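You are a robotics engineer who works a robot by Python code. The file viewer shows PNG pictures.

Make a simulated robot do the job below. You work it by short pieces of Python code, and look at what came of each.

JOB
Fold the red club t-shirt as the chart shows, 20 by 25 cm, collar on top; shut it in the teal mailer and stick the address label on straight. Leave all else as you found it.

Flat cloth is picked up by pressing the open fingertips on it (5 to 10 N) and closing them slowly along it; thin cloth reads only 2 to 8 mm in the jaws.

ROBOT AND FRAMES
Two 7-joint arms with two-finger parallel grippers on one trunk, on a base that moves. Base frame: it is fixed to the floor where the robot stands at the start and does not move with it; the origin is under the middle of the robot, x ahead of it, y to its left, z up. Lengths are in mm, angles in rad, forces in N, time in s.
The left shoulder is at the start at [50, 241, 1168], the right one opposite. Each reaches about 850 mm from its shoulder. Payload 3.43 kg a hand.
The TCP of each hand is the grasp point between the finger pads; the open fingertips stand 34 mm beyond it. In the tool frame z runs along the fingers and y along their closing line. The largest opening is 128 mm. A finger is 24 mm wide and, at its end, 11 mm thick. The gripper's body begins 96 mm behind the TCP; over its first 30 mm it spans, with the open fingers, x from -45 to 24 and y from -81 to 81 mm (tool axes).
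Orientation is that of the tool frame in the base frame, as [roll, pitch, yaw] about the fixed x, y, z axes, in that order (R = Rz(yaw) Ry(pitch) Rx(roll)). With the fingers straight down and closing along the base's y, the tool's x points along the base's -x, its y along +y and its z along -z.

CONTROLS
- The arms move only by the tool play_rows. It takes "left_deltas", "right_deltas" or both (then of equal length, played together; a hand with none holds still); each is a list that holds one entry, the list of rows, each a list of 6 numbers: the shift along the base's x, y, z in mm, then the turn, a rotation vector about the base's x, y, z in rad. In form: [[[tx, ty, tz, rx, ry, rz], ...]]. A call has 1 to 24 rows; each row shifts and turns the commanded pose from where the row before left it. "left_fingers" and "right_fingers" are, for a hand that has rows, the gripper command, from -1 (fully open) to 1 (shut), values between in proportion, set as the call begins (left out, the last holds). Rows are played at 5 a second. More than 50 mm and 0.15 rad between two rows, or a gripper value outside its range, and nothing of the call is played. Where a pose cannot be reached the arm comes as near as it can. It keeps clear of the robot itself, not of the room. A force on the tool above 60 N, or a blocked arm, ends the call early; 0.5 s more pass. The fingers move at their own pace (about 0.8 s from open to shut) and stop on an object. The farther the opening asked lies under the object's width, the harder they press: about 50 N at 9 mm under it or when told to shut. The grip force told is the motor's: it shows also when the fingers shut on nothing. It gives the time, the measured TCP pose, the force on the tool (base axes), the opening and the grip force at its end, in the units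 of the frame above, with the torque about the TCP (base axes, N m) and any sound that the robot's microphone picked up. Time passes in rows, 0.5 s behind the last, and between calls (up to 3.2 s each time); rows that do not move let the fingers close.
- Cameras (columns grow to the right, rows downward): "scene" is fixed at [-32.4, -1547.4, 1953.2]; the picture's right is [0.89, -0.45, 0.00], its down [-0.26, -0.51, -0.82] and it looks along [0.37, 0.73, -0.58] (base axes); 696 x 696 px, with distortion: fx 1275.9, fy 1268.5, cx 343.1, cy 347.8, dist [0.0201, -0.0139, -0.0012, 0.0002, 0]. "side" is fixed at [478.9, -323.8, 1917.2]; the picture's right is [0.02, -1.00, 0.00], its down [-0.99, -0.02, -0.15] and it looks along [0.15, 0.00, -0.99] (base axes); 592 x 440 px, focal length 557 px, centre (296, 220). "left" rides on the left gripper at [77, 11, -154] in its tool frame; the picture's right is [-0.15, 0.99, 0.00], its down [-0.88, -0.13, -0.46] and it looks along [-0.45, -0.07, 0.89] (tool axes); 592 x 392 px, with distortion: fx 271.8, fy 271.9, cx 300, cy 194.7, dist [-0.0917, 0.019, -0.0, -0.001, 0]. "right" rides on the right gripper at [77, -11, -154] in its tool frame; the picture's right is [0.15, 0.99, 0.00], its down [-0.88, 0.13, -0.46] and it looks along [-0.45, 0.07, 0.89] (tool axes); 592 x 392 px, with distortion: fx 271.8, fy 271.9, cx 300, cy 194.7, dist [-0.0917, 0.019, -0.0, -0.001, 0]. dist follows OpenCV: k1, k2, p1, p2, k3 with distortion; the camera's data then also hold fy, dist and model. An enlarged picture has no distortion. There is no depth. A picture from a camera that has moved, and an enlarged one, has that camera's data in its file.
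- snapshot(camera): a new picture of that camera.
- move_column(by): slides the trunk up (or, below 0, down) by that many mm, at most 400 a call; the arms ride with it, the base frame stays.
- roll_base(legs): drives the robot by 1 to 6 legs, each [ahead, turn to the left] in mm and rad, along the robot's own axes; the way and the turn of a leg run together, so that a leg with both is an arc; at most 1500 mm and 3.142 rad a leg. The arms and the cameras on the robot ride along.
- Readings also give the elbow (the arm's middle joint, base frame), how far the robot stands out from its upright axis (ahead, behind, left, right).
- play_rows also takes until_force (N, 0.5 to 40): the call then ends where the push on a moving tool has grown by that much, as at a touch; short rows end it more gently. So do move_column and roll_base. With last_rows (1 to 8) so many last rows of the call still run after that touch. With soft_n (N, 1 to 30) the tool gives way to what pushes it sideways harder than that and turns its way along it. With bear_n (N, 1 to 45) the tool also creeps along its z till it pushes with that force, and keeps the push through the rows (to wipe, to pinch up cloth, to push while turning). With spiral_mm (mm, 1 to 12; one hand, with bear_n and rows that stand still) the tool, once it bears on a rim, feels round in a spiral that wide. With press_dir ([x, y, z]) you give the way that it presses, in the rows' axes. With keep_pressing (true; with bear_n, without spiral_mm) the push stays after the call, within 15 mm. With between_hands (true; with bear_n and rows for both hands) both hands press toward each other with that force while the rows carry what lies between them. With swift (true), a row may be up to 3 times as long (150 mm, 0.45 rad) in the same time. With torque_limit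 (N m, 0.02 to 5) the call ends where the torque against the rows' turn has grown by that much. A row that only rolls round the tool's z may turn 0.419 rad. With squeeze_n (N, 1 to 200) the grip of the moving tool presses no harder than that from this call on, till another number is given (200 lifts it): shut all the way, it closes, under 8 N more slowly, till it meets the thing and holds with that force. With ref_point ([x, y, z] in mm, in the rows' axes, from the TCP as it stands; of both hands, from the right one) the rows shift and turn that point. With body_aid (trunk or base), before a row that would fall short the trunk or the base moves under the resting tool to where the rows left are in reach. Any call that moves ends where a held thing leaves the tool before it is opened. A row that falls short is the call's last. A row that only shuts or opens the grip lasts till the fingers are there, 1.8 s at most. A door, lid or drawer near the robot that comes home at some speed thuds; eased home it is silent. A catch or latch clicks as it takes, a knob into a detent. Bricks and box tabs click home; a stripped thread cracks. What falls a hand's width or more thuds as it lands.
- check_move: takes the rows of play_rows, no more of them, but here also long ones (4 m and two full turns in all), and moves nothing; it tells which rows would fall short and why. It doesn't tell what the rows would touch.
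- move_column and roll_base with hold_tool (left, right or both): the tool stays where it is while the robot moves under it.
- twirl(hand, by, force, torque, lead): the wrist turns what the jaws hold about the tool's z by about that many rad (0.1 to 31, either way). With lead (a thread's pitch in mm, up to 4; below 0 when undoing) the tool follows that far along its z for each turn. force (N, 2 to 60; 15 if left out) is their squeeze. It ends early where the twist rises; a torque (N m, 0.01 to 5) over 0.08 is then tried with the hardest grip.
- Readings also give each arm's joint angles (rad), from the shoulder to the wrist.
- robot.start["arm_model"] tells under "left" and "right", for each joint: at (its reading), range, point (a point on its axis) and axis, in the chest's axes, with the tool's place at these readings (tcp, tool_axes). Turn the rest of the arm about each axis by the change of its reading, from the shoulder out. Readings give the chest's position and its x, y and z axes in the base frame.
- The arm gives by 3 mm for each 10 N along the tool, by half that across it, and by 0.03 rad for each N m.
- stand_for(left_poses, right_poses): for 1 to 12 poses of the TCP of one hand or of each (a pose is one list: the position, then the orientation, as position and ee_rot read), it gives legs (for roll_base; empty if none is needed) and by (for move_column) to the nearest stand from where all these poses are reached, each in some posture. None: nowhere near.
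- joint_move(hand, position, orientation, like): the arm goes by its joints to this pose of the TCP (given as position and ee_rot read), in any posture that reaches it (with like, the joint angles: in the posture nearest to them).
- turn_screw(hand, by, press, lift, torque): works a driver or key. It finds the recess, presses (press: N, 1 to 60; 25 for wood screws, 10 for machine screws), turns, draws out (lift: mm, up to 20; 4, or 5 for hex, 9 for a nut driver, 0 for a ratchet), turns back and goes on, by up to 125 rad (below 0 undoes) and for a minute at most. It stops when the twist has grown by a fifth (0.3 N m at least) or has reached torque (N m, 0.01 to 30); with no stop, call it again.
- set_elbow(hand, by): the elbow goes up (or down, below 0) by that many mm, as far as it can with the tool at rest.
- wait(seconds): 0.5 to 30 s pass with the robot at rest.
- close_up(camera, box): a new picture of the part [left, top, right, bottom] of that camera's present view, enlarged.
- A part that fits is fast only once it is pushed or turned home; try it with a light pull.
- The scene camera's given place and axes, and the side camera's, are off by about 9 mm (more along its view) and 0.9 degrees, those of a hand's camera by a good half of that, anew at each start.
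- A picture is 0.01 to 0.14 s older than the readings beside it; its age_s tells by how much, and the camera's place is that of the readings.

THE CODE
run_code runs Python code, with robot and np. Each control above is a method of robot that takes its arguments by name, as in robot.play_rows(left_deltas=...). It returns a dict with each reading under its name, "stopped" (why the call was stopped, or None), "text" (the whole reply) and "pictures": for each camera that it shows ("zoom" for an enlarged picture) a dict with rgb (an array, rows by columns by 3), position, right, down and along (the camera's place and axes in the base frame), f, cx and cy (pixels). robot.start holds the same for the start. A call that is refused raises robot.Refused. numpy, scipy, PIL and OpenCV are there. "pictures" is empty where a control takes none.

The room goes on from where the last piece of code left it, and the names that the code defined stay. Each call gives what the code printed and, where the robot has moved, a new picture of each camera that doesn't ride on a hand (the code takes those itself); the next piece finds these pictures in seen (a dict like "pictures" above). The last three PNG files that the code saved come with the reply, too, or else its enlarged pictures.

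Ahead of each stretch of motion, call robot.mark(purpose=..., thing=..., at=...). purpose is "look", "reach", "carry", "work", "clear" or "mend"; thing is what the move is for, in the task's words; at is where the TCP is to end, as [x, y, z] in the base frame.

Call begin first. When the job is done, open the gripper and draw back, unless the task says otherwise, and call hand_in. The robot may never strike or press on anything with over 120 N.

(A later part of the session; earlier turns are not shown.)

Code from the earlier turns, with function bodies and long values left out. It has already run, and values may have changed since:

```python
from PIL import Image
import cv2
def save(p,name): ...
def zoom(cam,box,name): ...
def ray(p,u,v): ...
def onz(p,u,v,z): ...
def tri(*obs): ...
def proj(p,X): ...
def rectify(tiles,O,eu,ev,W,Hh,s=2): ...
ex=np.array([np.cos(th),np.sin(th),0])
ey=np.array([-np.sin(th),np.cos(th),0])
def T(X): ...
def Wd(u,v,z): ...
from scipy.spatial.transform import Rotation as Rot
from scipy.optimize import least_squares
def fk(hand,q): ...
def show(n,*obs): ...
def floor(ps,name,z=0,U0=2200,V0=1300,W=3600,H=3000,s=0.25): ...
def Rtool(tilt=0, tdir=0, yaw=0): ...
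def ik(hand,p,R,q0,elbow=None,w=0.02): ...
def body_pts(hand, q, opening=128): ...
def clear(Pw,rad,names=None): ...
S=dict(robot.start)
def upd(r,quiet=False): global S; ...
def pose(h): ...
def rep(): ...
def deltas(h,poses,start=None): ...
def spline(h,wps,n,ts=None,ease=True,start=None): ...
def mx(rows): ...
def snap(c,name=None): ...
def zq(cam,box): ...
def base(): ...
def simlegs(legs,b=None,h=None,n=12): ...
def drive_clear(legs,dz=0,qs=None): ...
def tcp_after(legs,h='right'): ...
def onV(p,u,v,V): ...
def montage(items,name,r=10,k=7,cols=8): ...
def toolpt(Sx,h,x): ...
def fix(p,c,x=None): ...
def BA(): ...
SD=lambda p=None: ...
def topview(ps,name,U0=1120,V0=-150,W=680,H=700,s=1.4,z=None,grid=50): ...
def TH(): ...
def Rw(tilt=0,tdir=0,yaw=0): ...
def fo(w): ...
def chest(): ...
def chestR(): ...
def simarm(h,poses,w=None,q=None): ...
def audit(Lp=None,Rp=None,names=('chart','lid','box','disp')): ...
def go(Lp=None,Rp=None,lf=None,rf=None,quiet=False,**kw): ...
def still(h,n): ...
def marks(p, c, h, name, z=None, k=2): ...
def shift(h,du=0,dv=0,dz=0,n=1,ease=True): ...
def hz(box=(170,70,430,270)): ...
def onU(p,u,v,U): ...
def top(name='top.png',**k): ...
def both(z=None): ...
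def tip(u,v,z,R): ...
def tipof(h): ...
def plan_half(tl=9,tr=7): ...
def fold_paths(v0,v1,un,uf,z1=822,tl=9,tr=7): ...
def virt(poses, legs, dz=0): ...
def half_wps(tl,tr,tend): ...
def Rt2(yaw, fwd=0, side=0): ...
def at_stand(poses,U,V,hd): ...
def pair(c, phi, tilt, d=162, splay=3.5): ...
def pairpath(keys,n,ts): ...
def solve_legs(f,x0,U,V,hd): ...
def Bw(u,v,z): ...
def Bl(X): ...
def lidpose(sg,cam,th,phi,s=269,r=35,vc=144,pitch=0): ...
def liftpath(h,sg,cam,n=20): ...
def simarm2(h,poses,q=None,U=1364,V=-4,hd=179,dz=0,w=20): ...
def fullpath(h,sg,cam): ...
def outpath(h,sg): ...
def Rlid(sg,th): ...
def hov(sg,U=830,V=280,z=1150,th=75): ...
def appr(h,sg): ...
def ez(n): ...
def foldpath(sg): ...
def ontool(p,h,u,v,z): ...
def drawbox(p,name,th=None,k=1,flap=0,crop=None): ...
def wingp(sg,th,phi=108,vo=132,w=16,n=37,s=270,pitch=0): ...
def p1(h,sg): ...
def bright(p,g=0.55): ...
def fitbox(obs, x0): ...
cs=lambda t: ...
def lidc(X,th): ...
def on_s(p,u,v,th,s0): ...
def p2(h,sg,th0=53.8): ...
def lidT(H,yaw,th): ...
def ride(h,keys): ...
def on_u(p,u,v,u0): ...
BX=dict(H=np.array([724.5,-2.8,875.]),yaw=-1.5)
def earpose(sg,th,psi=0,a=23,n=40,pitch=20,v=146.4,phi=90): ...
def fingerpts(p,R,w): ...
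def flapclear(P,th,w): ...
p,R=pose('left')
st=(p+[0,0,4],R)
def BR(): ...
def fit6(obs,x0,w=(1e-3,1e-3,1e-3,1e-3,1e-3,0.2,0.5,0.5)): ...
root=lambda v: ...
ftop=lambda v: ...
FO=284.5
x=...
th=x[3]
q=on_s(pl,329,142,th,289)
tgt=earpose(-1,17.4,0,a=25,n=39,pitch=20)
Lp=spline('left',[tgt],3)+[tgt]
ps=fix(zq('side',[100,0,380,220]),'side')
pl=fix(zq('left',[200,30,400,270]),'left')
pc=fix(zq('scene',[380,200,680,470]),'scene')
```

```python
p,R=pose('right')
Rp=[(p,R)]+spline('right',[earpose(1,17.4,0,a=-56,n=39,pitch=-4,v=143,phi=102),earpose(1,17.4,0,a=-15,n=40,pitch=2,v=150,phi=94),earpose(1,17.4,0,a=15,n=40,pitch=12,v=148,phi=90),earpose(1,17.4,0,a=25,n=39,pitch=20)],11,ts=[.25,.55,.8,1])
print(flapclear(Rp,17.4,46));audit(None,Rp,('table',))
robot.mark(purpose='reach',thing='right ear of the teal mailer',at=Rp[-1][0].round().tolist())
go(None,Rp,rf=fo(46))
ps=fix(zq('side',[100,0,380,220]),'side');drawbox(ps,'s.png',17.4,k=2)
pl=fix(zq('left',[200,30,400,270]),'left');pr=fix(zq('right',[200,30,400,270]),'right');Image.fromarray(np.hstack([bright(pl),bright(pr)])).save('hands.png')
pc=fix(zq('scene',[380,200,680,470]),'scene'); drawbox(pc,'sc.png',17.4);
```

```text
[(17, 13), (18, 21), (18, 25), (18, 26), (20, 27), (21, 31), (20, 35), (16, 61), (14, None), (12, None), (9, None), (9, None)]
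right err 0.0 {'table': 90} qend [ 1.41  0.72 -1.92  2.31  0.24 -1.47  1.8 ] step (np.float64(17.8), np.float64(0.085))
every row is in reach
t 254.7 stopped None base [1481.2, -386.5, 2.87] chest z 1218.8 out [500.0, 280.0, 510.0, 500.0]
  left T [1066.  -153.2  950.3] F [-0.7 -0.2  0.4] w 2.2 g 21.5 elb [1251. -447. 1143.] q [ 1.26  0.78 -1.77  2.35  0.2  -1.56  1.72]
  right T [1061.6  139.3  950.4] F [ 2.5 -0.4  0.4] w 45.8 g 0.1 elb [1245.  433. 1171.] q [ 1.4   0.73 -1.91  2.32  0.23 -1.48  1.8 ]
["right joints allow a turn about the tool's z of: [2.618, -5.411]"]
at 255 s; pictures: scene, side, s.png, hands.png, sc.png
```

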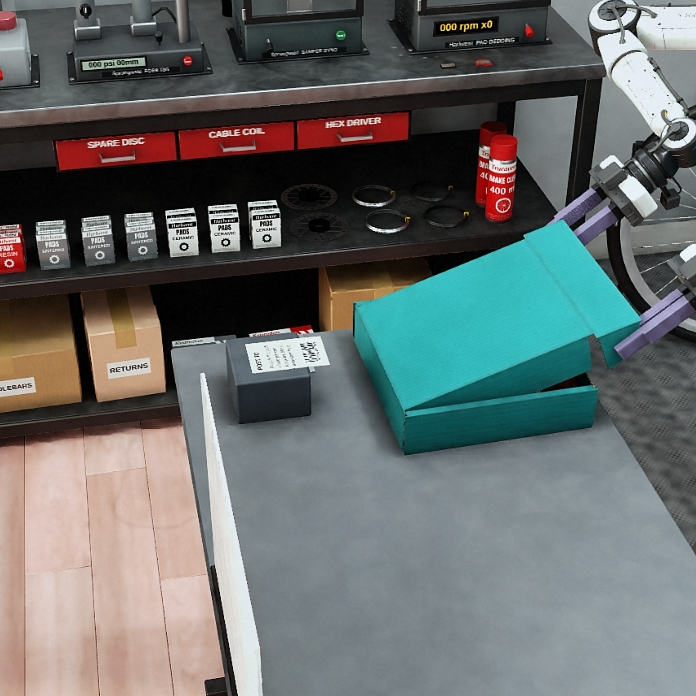

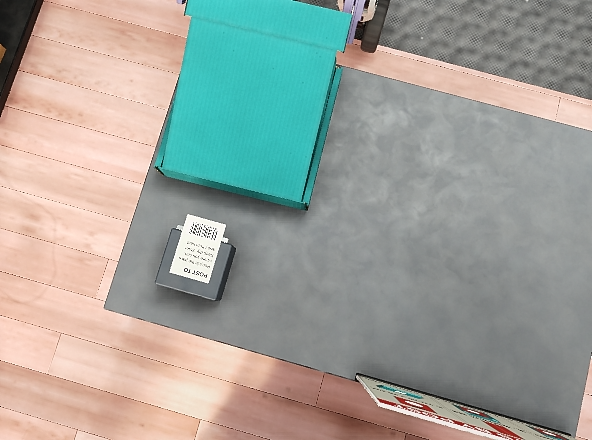

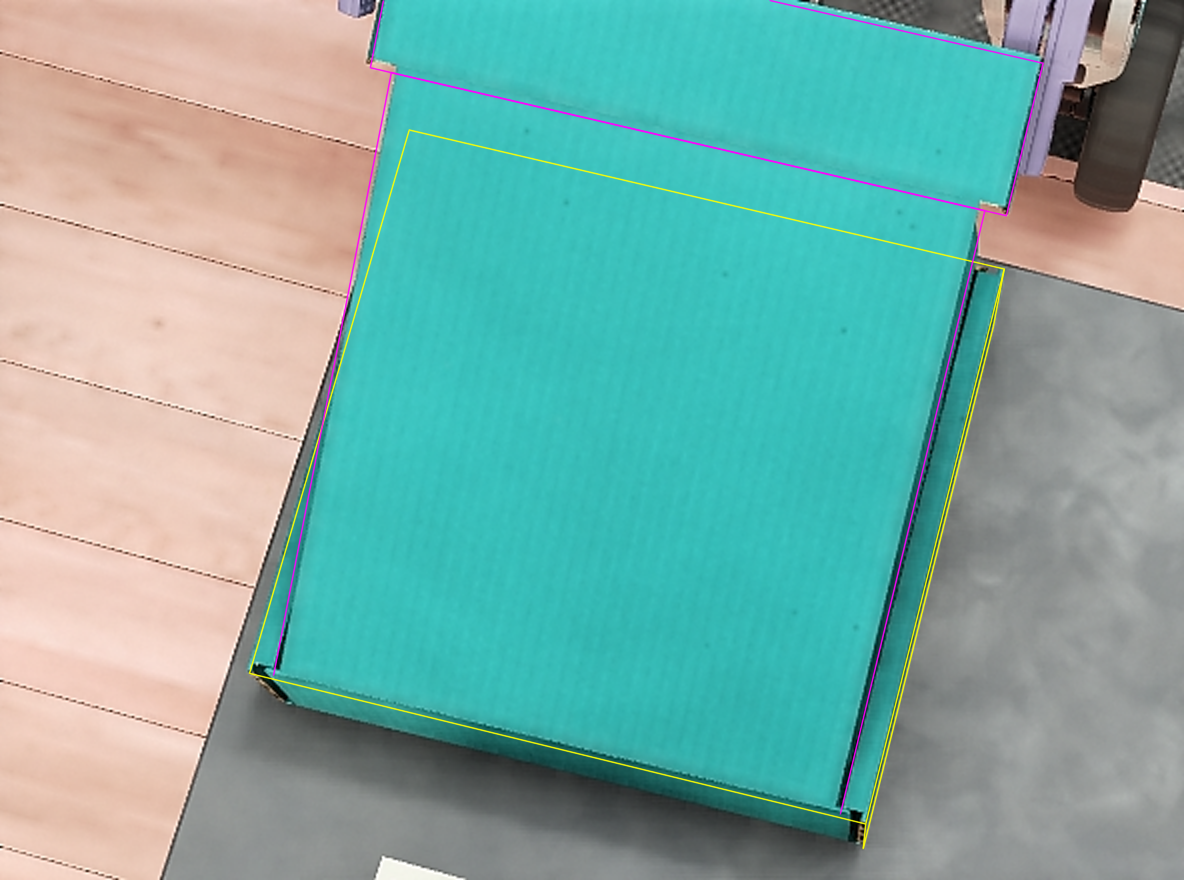

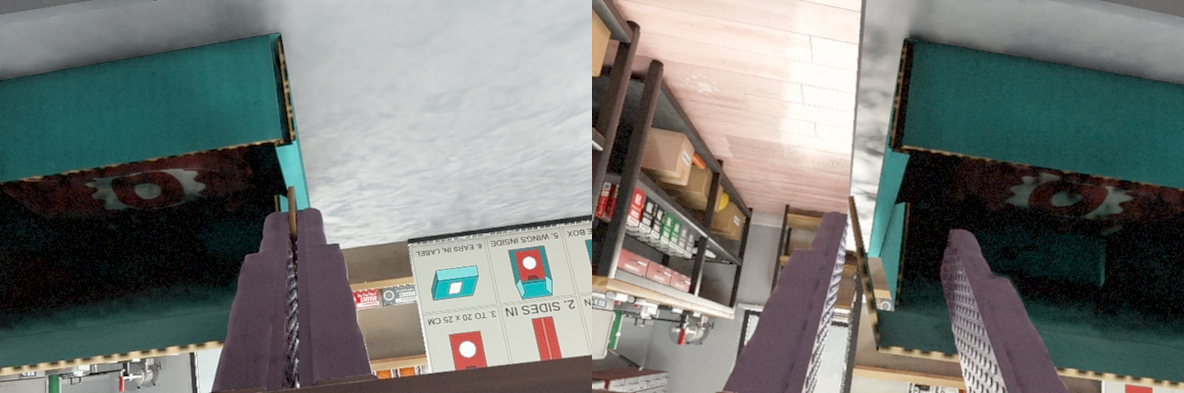

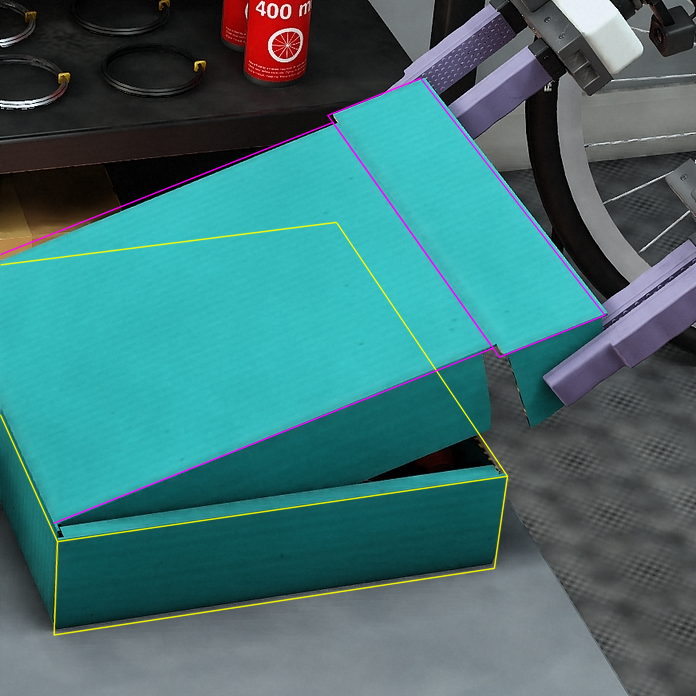

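```python
print('R flap corner',on_s(pr,286,349,17.4,353),'R ear tip',on_s(pr,259,198,17.4,289))
print('R slot',on_u(pr,307,100,284),on_u(pr,315,100,284),'L slot',on_u(pl,276,90,284),on_u(pl,285,90,284),'L ear tip',on_s(pl,290,187,17.4,289))
robot.mark(purpose='work',thing='ears and lid of the teal mailer',at=earpose(1,1.5,-4,a=25,n=39)[0].round().tolist())
go(None,still('right',3),rf=1,squeeze_n=20,quiet=True)
def earpath(sg,k0,k1,n): return [earpose(sg,k0[0]+(k1[0]-k0[0])*s,k0[1]+(k1[1]-k0[1])*s,a=25,n=39,pitch=20) for s in ez(n)]
Lp=earpath(-1,(17.4,0),(1.5,-4),8);Rp=earpath(1,(17.4,0),(1.5,-4),8)
audit(Lp,Rp,('table',))
go(Lp,Rp)
ps=fix(zq('side',[100,0,380,220]),'side');drawbox(ps,'s.png',1.5,k=2,flap=-4)
pl=fix(zq('left',[240,110,360,230]),'left');pr=fix(zq('right',[240,110,360,230]),'right');Image.fromarray(np.hstack([bright(pl),bright(pr)])).save('hands.png')
pc=fix(zq('scene',[380,220,680,470]),'scene'); drawbox(pc,'sc.png',1.5,flap=-4);
```

```text
R flap corner [353.  149.3   0.9] R ear tip [289.  169.6  57. ]
R slot [284.  151.7 -31.2] [284.  147.2 -32. ] L slot [ 284.  -142.8  -33.8] [ 284.  -147.9  -32.9] L ear tip [ 289.  -144.4   60.6]
left err 0.0 {'table': 37} qend [ 1.01  0.69 -2.    2.13 -0.37 -1.55  1.95] step (np.float64(13.8), np.float64(0.031))
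right err 0.0 {'table': 37} qend [ 1.13  0.62 -2.11  2.1  -0.32 -1.52  2.02] step (np.float64(13.8), np.float64(0.031))
arm-arm 113
every row is in reach
t 259.9 stopped None base [1481.2, -386.5, 2.87] chest z 1218.2 out [500.0, 280.0, 490.0, 480.0]
  left T [1075.2 -154.7  860.2] F [-0.  -7.1  1.6] w 2.4 g 21.1 elb [1264. -426. 1079.] q [ 1.01  0.69 -2.    2.13 -0.37 -1.55  1.96]
  right T [1070.5  141.3  859.8] F [ 1.6  5.3 -0.4] w 2.2 g 21.8 elb [1252.  408. 1099.] q [ 1.14  0.63 -2.12  2.1  -0.32 -1.52  2.02]
["left joints allow a turn about the tool's z of: [5.411, -2.269]", "right joints allow a turn about the tool's z of: [2.269, -5.411]"]
at 260 s; pictures: scene, side, s.png, hands.png, sc.png
```

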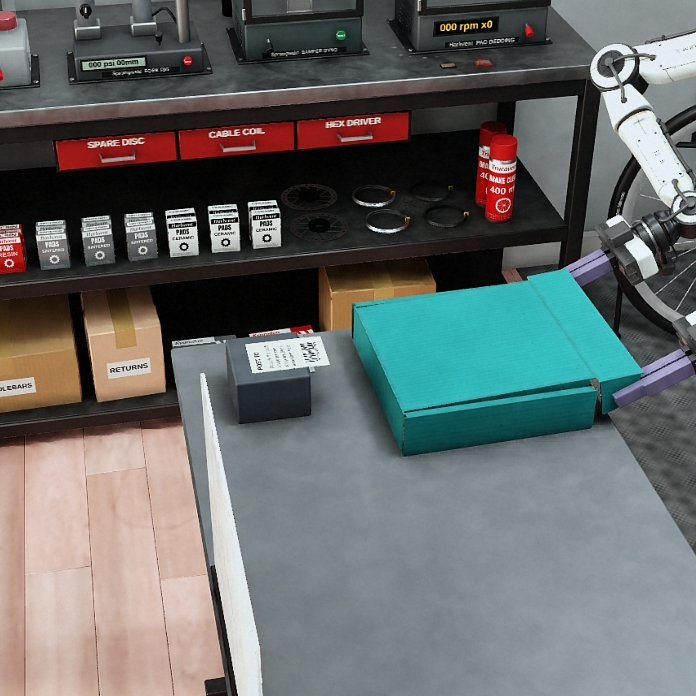

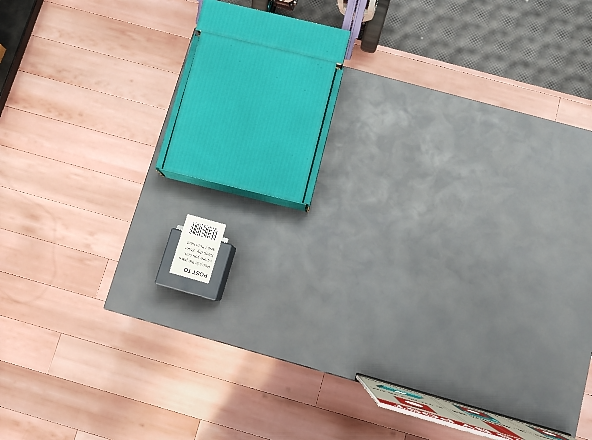

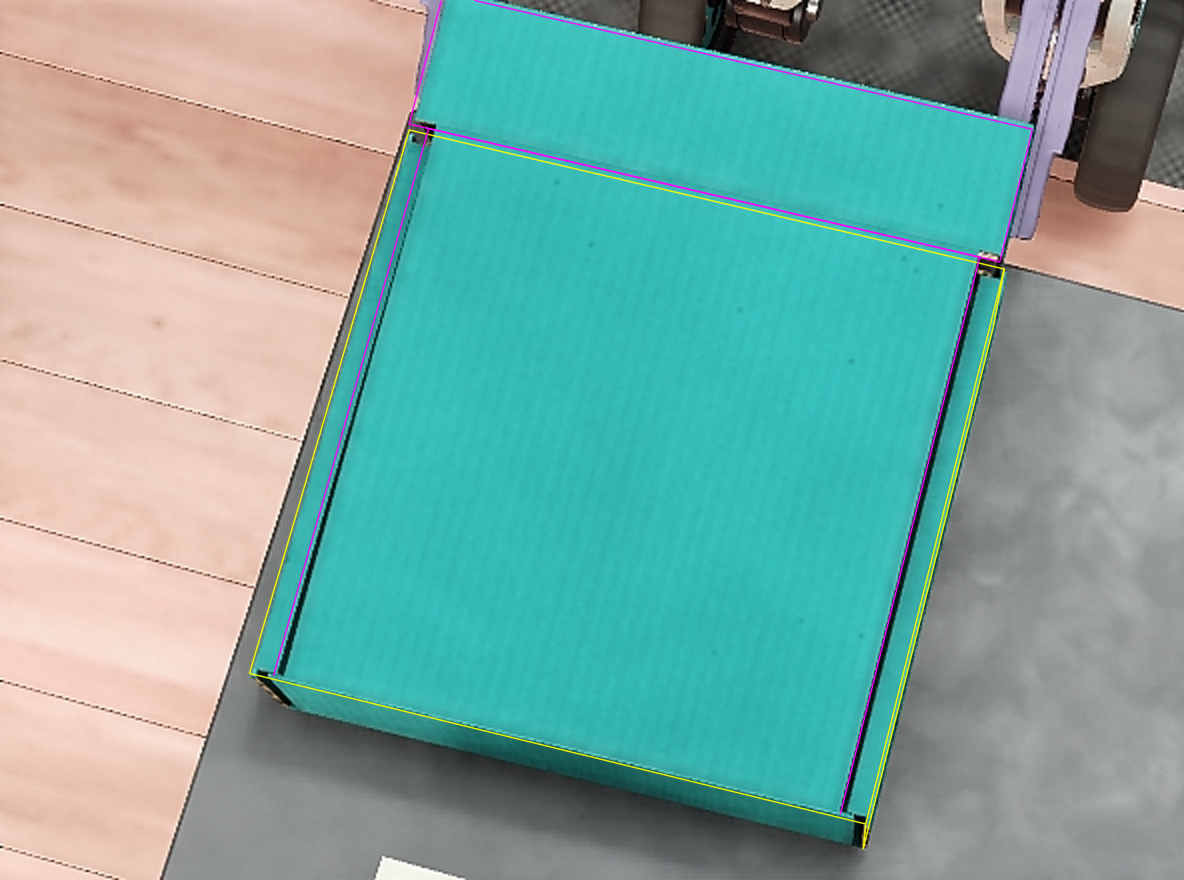

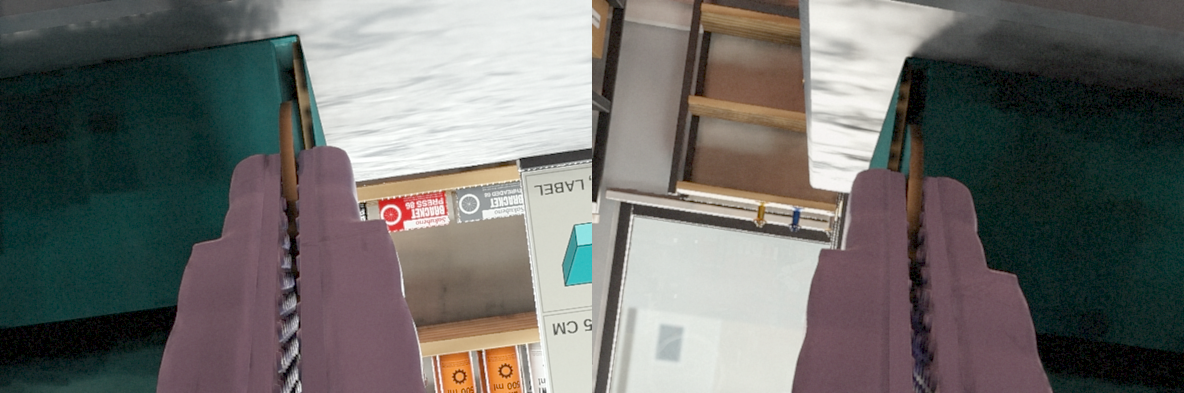

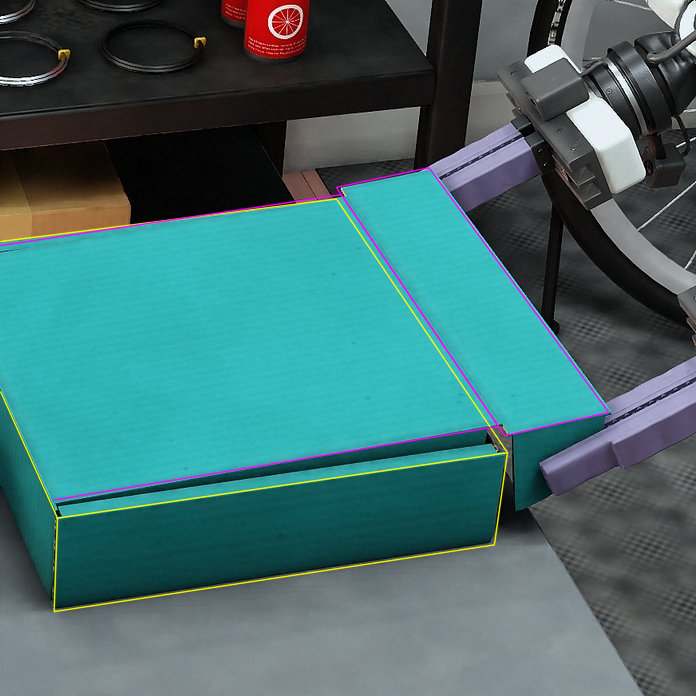

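```python
rep()
zl=fix(zq('left',[275,115,325,170]),'left');zr=fix(zq('right',[283,120,333,175]),'right')
Image.fromarray(bright(zl,.5)).save('l.png');Image.fromarray(bright(zr,.42)).save('r.png')
```

```text
t 259.9 stopped None base [1481.2, -386.5, 2.87] chest z 1218.2 out [500.0, 280.0, 490.0, 480.0]
  left T [1075.2 -154.7  860.2] F [-0.  -7.1  1.6] w 2.4 g 21.1 elb [1264. -426. 1079.] q [ 1.01  0.69 -2.    2.13 -0.37 -1.55  1.96]
  right T [1070.5  141.3  859.8] F [ 1.6  5.3 -0.4] w 2.2 g 21.8 elb [1252.  408. 1099.] q [ 1.14  0.63 -2.12  2.1  -0.32 -1.52  2.02]
at 260 s; pictures: l.png, r.png
```

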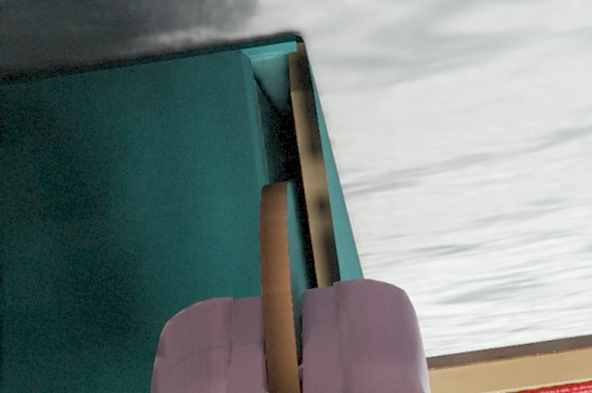

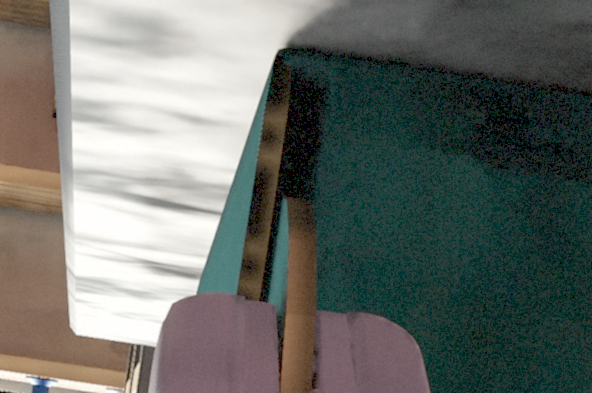

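```python
X=show('L ear tip',(zl,288,181),(pc,517,511));print(Bl(X))
for ue in (291,294):
    print(ue,'L ear',on_u(zl,263,186,ue),on_u(zl,288,181,ue),'R ear',on_u(zr,312,200,ue),on_u(zr,287,197,ue))
print('L slot',on_u(zl,258,130,282),on_u(zl,264,130,280),on_u(zl,298,130,284),on_u(zl,318,130,284))
print('R slot',on_u(zr,318,150,282),on_u(zr,283,150,284),on_u(zr,259,150,284))
print([lidc(pose(h)[0]+34*pose(h)[1][:,2],0) for h in ('left','right')])
```

```text
L ear tip [1031.97 -156.76  821.37] [1.6, 1.6]
[ 299.6 -149.3  -52.6]
291 L ear [ 291.  -144.9  -52.8] [ 291.  -147.8  -52.9] R ear [291.  145.2 -53.5] [291.  148.1 -53.4]
294 L ear [ 294.  -145.1  -52.3] [ 294.  -148.   -52.4] R ear [294.  145.5 -53.1] [294.  148.3 -53. ]
L slot [ 282.  -144.7  -61. ] [ 280.  -145.3  -61.3] [ 284.  -149.5  -59.9] [ 284.  -151.9  -59.6]
R slot [282.  144.8 -60.8] [284.  149.  -59.9] [284.  151.8 -59.4]
[array([ 312.1, -147.9,   28.3]), array([312.2, 148.4,  28.7])]
at 260 s; pictures: none, as the robot has not moved
```

```python
def tuck(sg,v):
    P=[]
    for s in ez(12):
        th=1.5-1.3*min(1,s*3);P.append(earpose(sg,th,-4+30*s,a=25,n=39,pitch=20,v=146.4+(v-146.4)*min(1,s*5)))
    return P
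Lp=tuck(-1,147.2);Rp=tuck(1,146.6)
audit(Lp,Rp,('table',))
robot.mark(purpose='work',thing='ears of the teal mailer',at=Rp[-1][0].round().tolist())
go(Lp,Rp)
ps=fix(zq('side',[100,0,380,220]),'side');drawbox(ps,'s.png',0.2,k=2,flap=26)
pl=fix(zq('left',[240,110,360,230]),'left');pr=fix(zq('right',[240,110,360,230]),'right');Image.fromarray(np.hstack([bright(pl),bright(pr,.45)])).save('hands.png')
pc=fix(zq('scene',[380,220,680,470]),'scene'); drawbox(pc,'sc.png',0.2,flap=26);
```

```text
left err 0.0 {'table': 14} qend [ 0.79  0.47 -2.12  1.55 -0.93 -1.74  2.28] step (np.float64(5.0), np.float64(0.054))
right err 0.0 {'table': 14} qend [ 0.88  0.4  -2.24  1.52 -0.86 -1.74  2.34] step (np.float64(5.0), np.float64(0.054))
arm-arm 113
every row is in reach
t 263.1 stopped None base [1481.2, -386.5, 2.87] chest z 1219.6 out [510.0, 280.0, 440.0, 440.0]
  left T [1057.6 -154.4  823.8] F [-0.5 -8.5  0. ] w 2.4 g 18.1 elb [1287. -371. 1006.] q [ 0.75  0.48 -2.06  1.54 -0.97 -1.71  2.27]
  right T [1052.   139.9  825.2] F [ 4.1  5.3 -1.2] w 2.2 g 18.8 elb [1289.  361. 1010.] q [ 0.78  0.46 -2.09  1.52 -0.97 -1.66  2.28]
["left joints allow a turn about the tool's z of: [5.411, -0.873]", "right joints allow a turn about the tool's z of: [0.873, -5.411]"]
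at 263 s; pictures: scene, side, s.png, hands.png, sc.png
```

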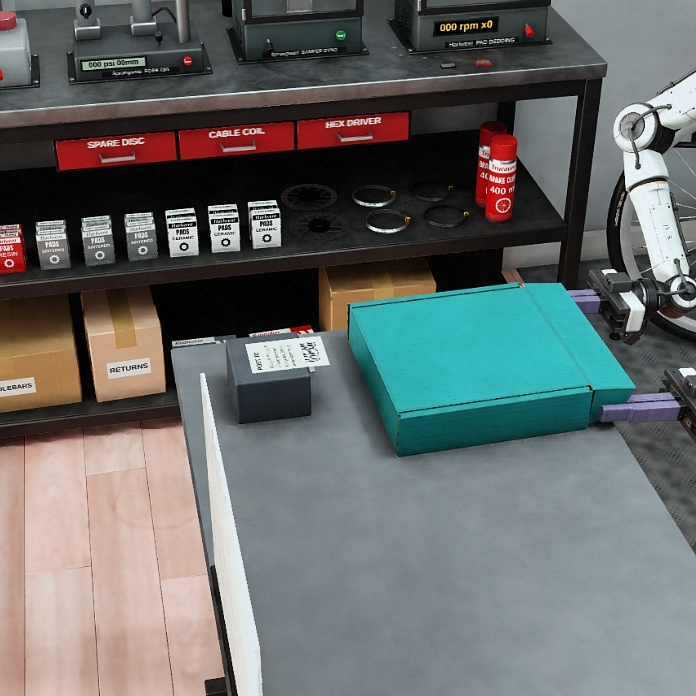

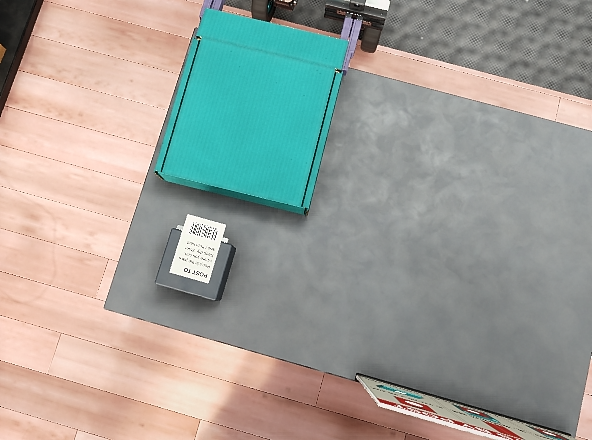

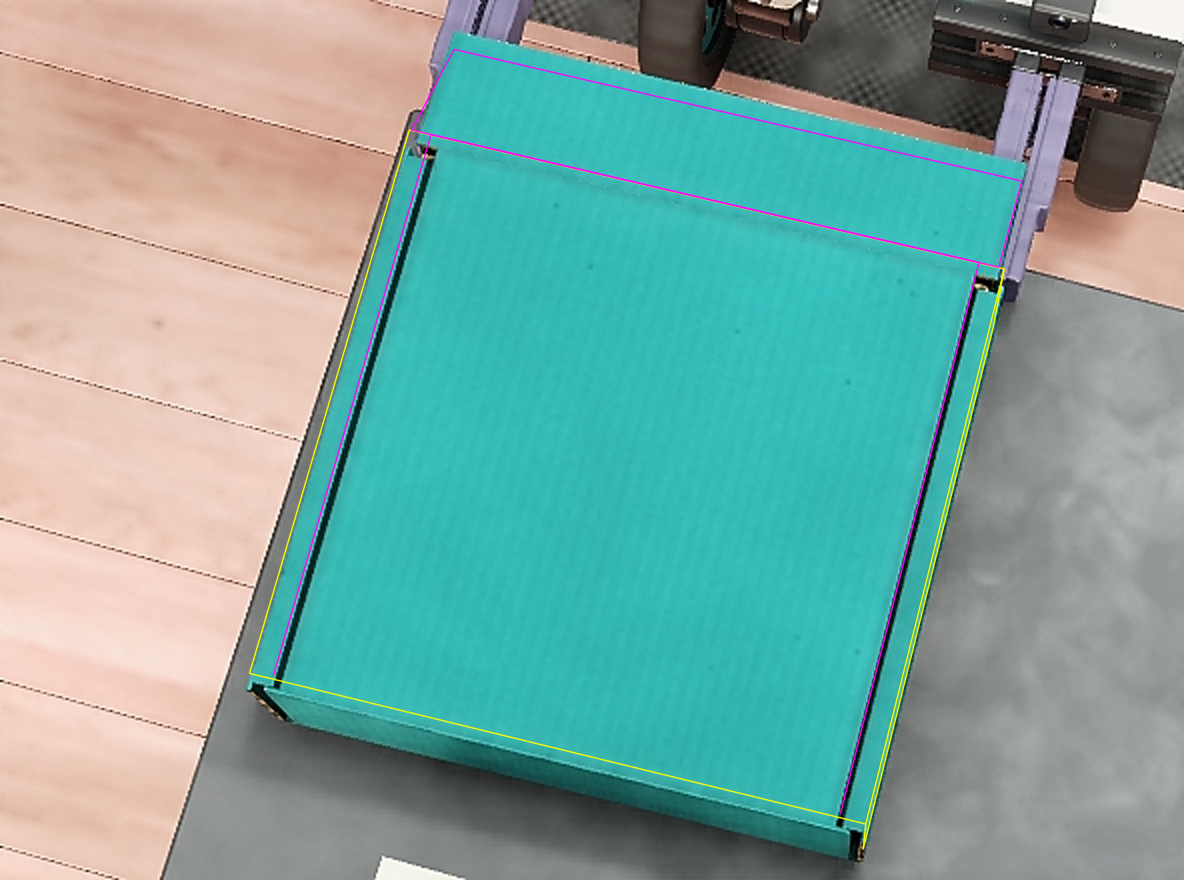

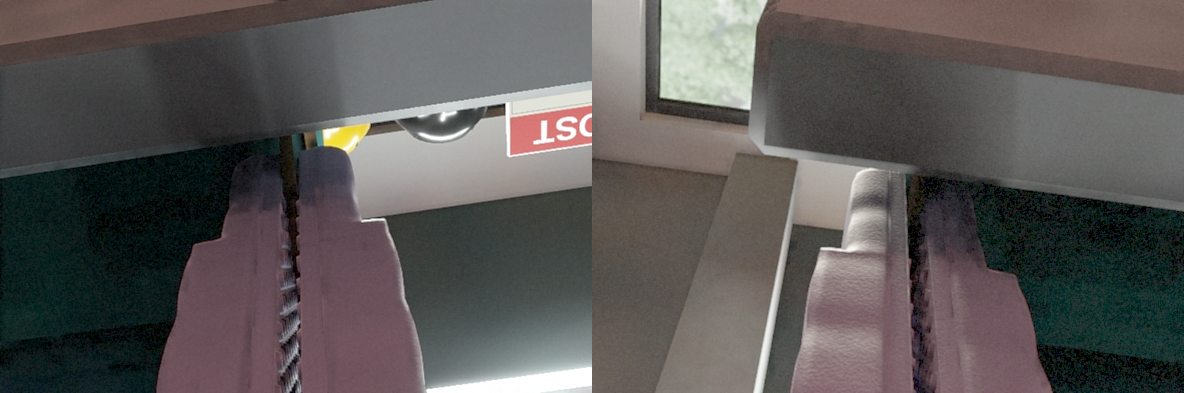

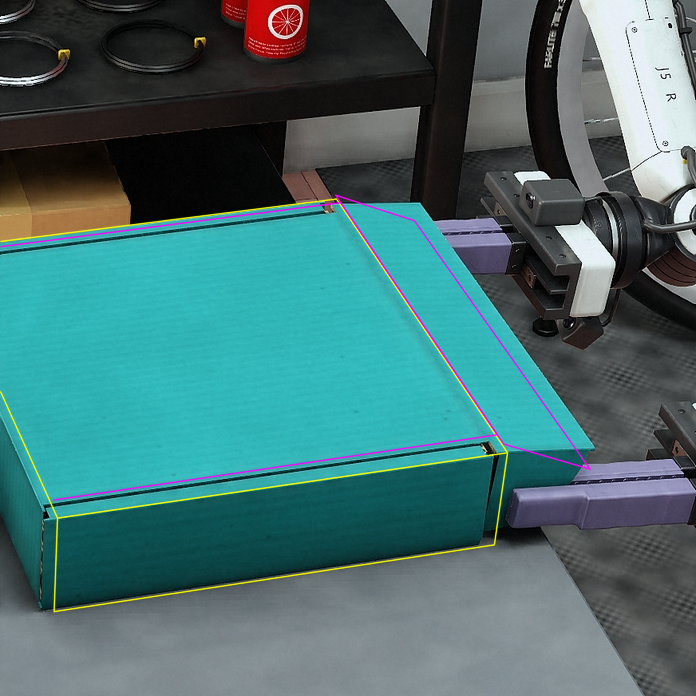

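```python
zc=fix(zq('scene',[560,365,660,445]),'scene');Image.fromarray(bright(zc,.5)).save('sc2.png')
zs=fix(zq('side',[305,25,385,95]),'side');Image.fromarray(bright(zs,.7)).save('s2.png')
zl=fix(zq('left',[260,135,340,215]),'left');zr=fix(zq('right',[265,140,345,220]),'right')
Image.fromarray(np.hstack([bright(zl,.4),bright(zr,.35)])).save('hands.png')
x=fit6([(pc,44,518,(-1,-151.6,-3)),(pc,42,609,(-1,-151.6,-75)),(pc,492,455,(FO,-151.6,-3)),(pc,482,545,(FO,-151.6,-75)),
 (ps,499,147,(FO,-151.6,-3)),(ps,124,345,(-1,151.6,-3)),(pc,594,449,ftop(-148)),(pc,419,203,ftop(148)),(ps,512,82,ftop(-148)),(ps,228,16,ftop(148)),(pc,499,444,root(-148))],[722,-12,1,0,10])
print(S['left_torque'],S['right_torque'])
```

```text
U,V,yaw,th,flap,dz,roll,pitch [722.5 -13.6   0.7   0.3  10.   -0.7  -0.1   0.3] res [ 0.1 -0.3 -0.9  1.4  0.8 -0.  -1.3  1.5  1.5 -4.1  0.3 -1.6 -1.4 -1.7 -0.4 -0.3  0.2  1.2 -0.2  0.6 -1.1  0.5]
[0.45, -0.16, -0.39] [-0.38, -0.1, -0.15]
at 263 s; pictures: sc2.png, s2.png, hands.png
```

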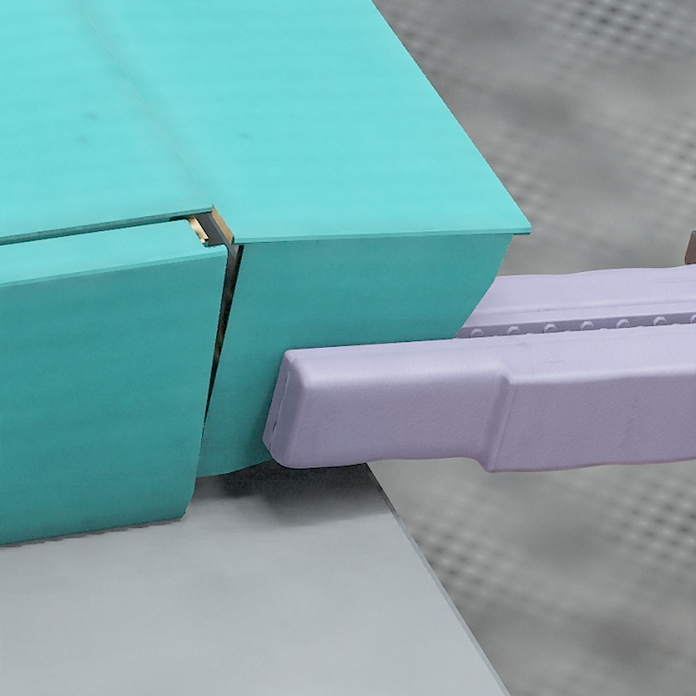

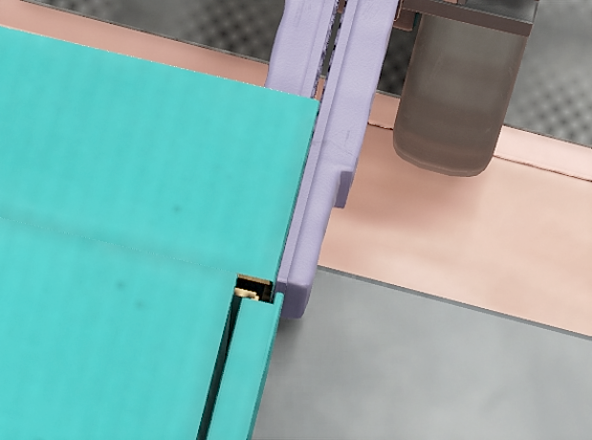

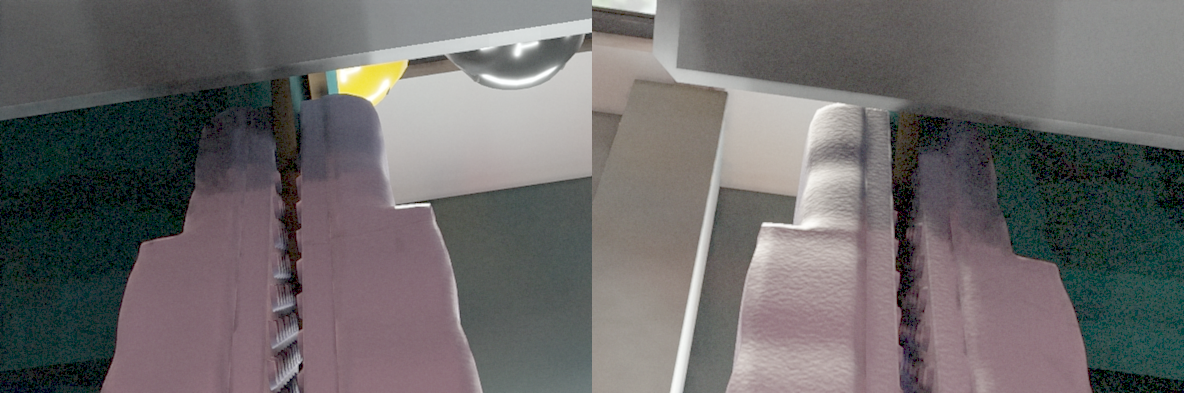

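```python
def on_v(p,u,v,v0):
    o,r=ray(p,u,v);a=BR()[:,1];t=(v0-(o-Bw(0,0,0))@a)/(r@a);return Bl(o+t*r)
BXn=dict(H=np.array([722.5,-13.2,874.3]),yaw=0.7)
def rel(p,root_,tip_,pts):
    A=on_v(p,*root_,-148.5);B=on_v(p,*tip_,-148.5);d=(B-A)[[0,2]];L=np.linalg.norm(d);d/=L
    print(' root',A,'tip',B,'len',L.round(1),'psi',np.degrees(np.arctan2(-d[1],d[0])).round(1))
    for n,uv,v0 in pts:
        Q=on_v(p,*uv,v0);q=(Q-A)[[0,2]];print('   ',n,Q,'a,n',round(q@d,1),round(q@np.array([d[1],-d[0]]),1))
BX=dict(H=np.array([730,-12.3,874.]),yaw=0.9)
rel(pc,(510,434),(609,413),[('ear tip',(517,511),-148.3),('finger top',(540,468),-149),('finger bot',(553,496),-159)])
BX=dict(BXn)
rel(zc,(234,242),(529,231),[('ear edge top',(243,245),-148.3),('ear edge mid',(224,340),-148.3),('ear edge low',(203,430),-148.3),('ear bottom',(197,477),-148.3),('ear arc',(272,459),-148.3),('ear arc2',(457,336),-148.3),('finger top',(286,351),-149),('finger bot',(279,465),-159),('wall top',(227,256),-151.6),('wall bot',(186,512),-151.6),('lid corner',(212,208),-139)])
zs2=fix(zq('side',[175,0,245,55]),'side');Image.fromarray(bright(zs2,.7)).save('s2.png')
zr=fix(zq('right',[285,150,330,200]),'right');im=cv2.GaussianBlur(np.asarray(zr['rgb']).astype(np.float32),(0,0),2);Image.fromarray(np.clip((im/60)**.6*255,0,255).astype('uint8')).save('r.png')
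```

```text
root [ 288.4 -148.5    6.5] tip [ 353.1 -148.5   11.8] len 64.9 psi -4.7
    ear tip [ 300.8 -148.3  -55.4] a,n 7.3 62.7
    finger top [ 311.8 -149.   -23.1] a,n 20.9 31.4
    finger bot [ 318.2 -159.   -38.7] a,n 26.0 47.5
 root [ 287.9 -148.5   -5.5] tip [ 354.  -148.5  -13.6] len 66.6 psi 7.0
    ear edge top [ 290.1 -148.3   -6.8] a,n 2.3 1.0
    ear edge mid [ 288.8 -148.3  -30.9] a,n 4.0 25.1
    ear edge low [ 286.9 -148.3  -54.1] a,n 4.9 48.4
    ear bottom [ 287.1 -148.3  -66.5] a,n 6.6 60.6
    ear arc [ 303.6 -148.3  -64.6] a,n 22.8 56.8
    ear arc2 [ 341.5 -148.3  -38.9] a,n 57.3 26.6
    finger top [ 302.8 -149.   -35.7] a,n 18.5 28.2
    finger bot [ 299.8 -159.   -57.4] a,n 18.1 50.1
    wall top [ 285.2 -151.6   -6.4] a,n -2.6 1.2
    wall bot [ 284.  -151.6  -72.7] a,n 4.3 67.2
    lid corner [ 286.7 -139.    -3.4] a,n -1.4 -1.9
at 263 s; pictures: s2.png, r.png
```

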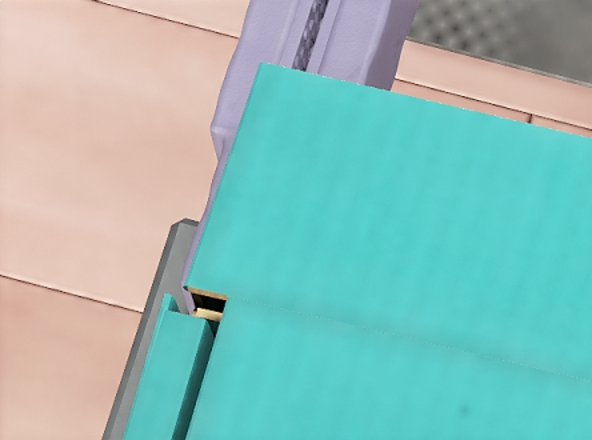

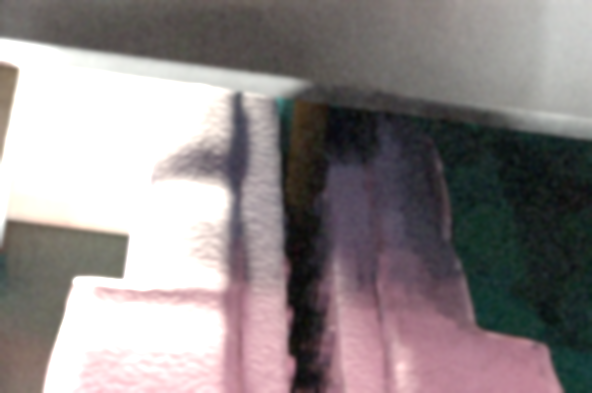

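```python
Lp=shift('left',-6,0,-5.5,5);Rp=shift('right',-6,0,-5.5,5)
robot.mark(purpose='work',thing='ears of the teal mailer',at=Rp[-1][0].round().tolist())
go(Lp+Lp[-1:],Rp+Rp[-1:])
zc=fix(zq('scene',[560,365,660,445]),'scene');Image.fromarray(bright(zc,.5)).save('sc2.png')
ps=fix(zq('side',[100,0,380,220]),'side');drawbox(ps,'s.png',-0.5,k=2,flap=20)
zl=fix(zq('left',[260,135,340,215]),'left');zr=fix(zq('right',[265,140,345,220]),'right')
Image.fromarray(np.hstack([bright(zl,.4),bright(zr,.35)])).save('hands.png')
print(S['left_torque'],S['right_torque'])
```

```text
t 264.6 stopped None base [1481.3, -386.5, 2.87] chest z 1219.7 out [520.0, 280.0, 440.0, 430.0]
  left T [1052.  -155.   822.3] F [ 1.4 -7.3  5.1] w 2.2 g 17.1 elb [1287. -366. 1004.] q [ 0.74  0.47 -2.06  1.49 -0.98 -1.7   2.29]
  right T [1046.8  139.4  823.8] F [8.1 4.9 8.2] w 2.2 g 19.1 elb [1289.  357. 1008.] q [ 0.78  0.44 -2.08  1.48 -0.98 -1.65  2.3 ]
["left joints allow a turn about the tool's z of: [5.411, -0.698]", "right joints allow a turn about the tool's z of: [0.698, -5.411]"]
[0.63, 0.47, -0.41] [-0.24, 0.08, 0.16]
at 265 s; pictures: scene, side, sc2.png, s.png, hands.png
```

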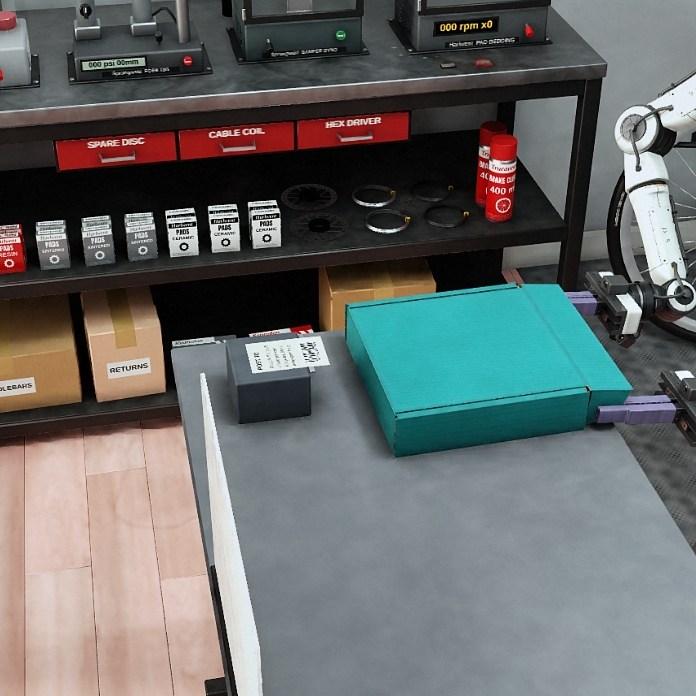

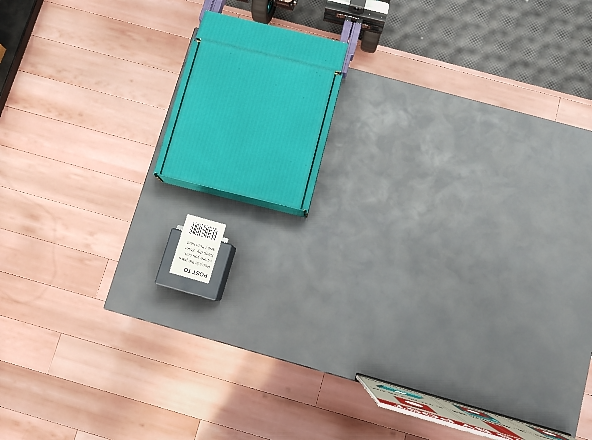

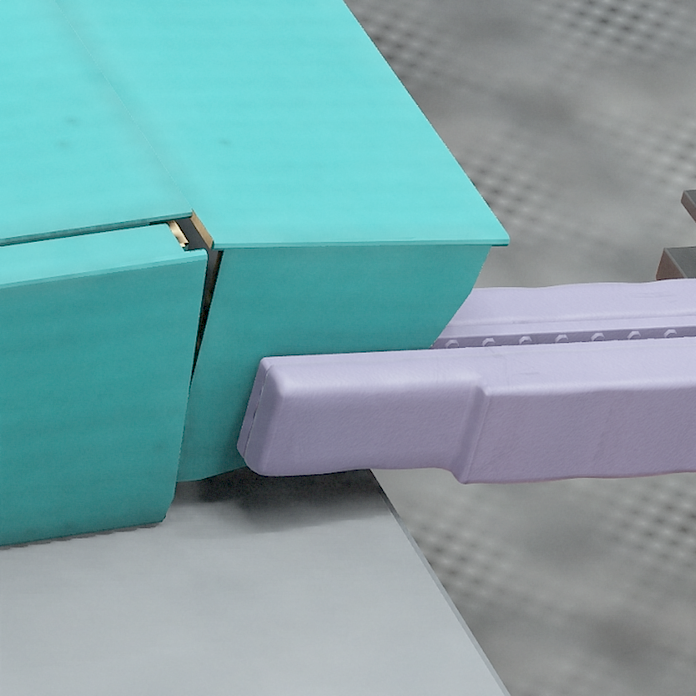

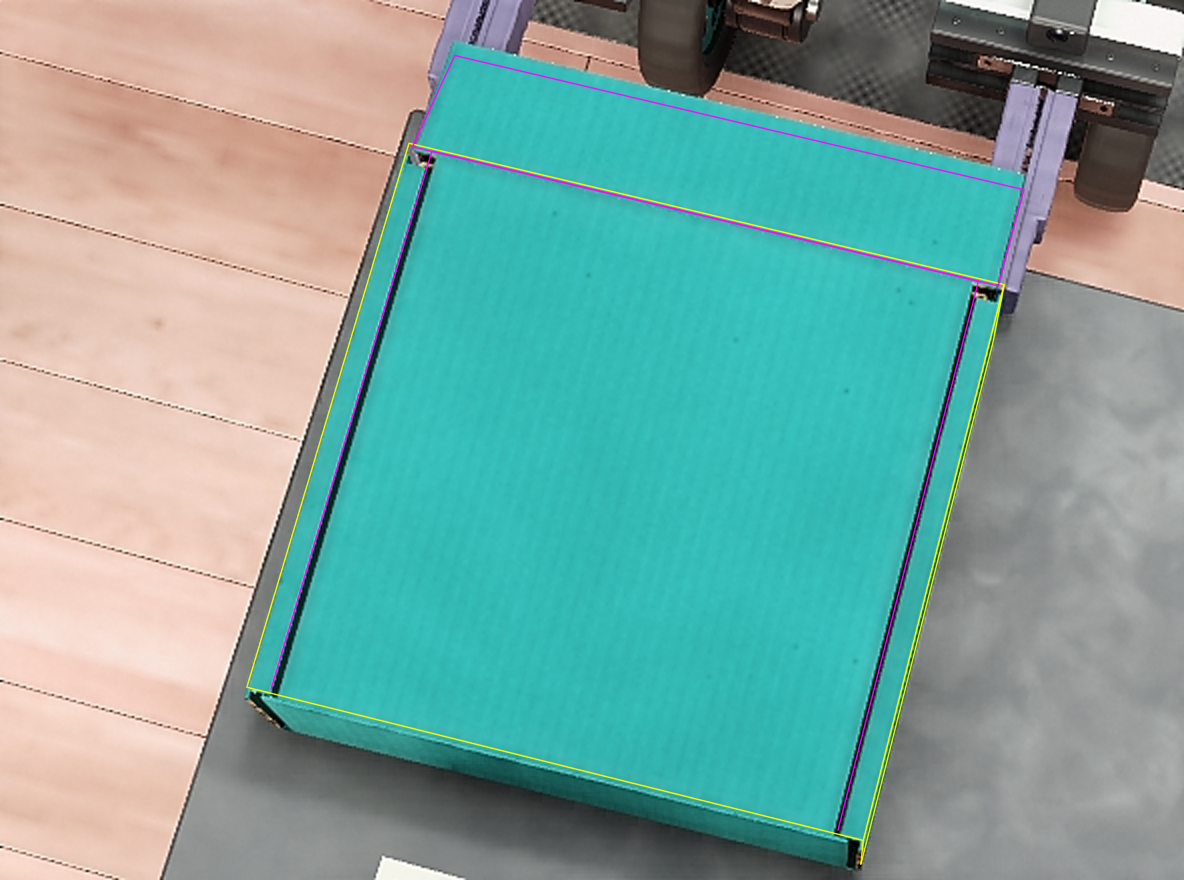

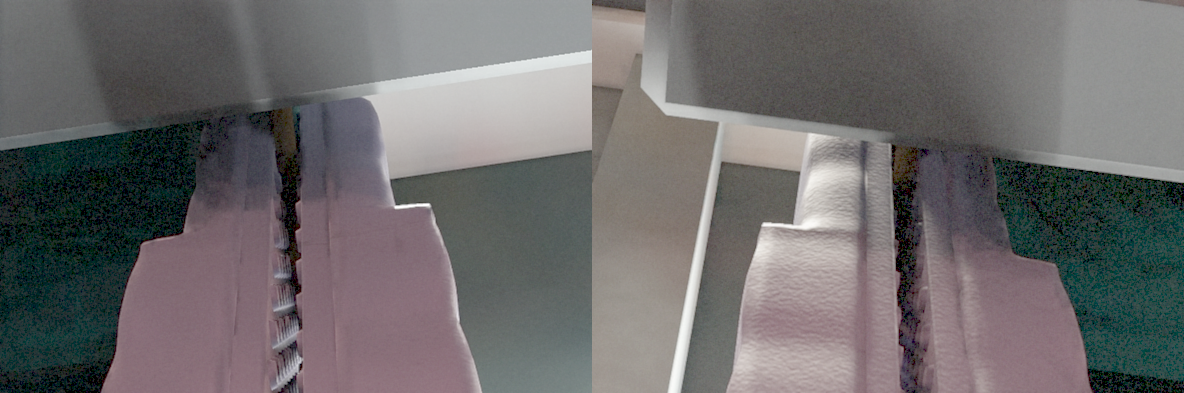

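```python
def rollrows(sg,deg,n):
    ax=BR()[:,0];h='left' if sg<0 else 'right'
    c=Bw(300,sg*147,-7);p,R=pose(h);P=[]
    for s in np.arange(1,n+1)/n:
        Q=Rot.from_rotvec(-sg*ax*np.radians(deg*s)).as_matrix();P.append((c+Q@(p-c),Q@R))
    return P
Rp=rollrows(1,1.8,4);print(Bl(pose('right')[0]),Bl(Rp[-1][0]))
robot.mark(purpose='work',thing='right ear of the teal mailer',at=Rp[-1][0].round().tolist())
go(None,Rp+Rp[-1:]*2)
zc=fix(zq('scene',[560,365,660,445]),'scene');Image.fromarray(bright(zc,.5)).save('sc2.png')
print(S['left_torque'],S['right_torque'])
```

```text
[326.2 148.7 -50.5] [326.2 147.3 -50.5]
t 265.9 stopped None base [1481.3, -386.5, 2.87] chest z 1219.6 out [520.0, 280.0, 440.0, 430.0]
  left T [1051.8 -155.1  822.2] F [ 1.3 -7.8  5.1] w 2.2 g 17.1 elb [1286. -366. 1004.] q [ 0.74  0.47 -2.06  1.49 -0.98 -1.7   2.29]
  right T [1046.7  138.4  823.8] F [7.8 5.9 7.1] w 2.2 g 18.8 elb [1290.  357. 1007.] q [ 0.77  0.44 -2.07  1.48 -0.99 -1.64  2.33]
["right joints allow a turn about the tool's z of: [0.698, -5.585]"]
[0.63, 0.5, -0.42] [-0.29, -0.2, 0.2]
at 266 s; pictures: scene, side, sc2.png
```

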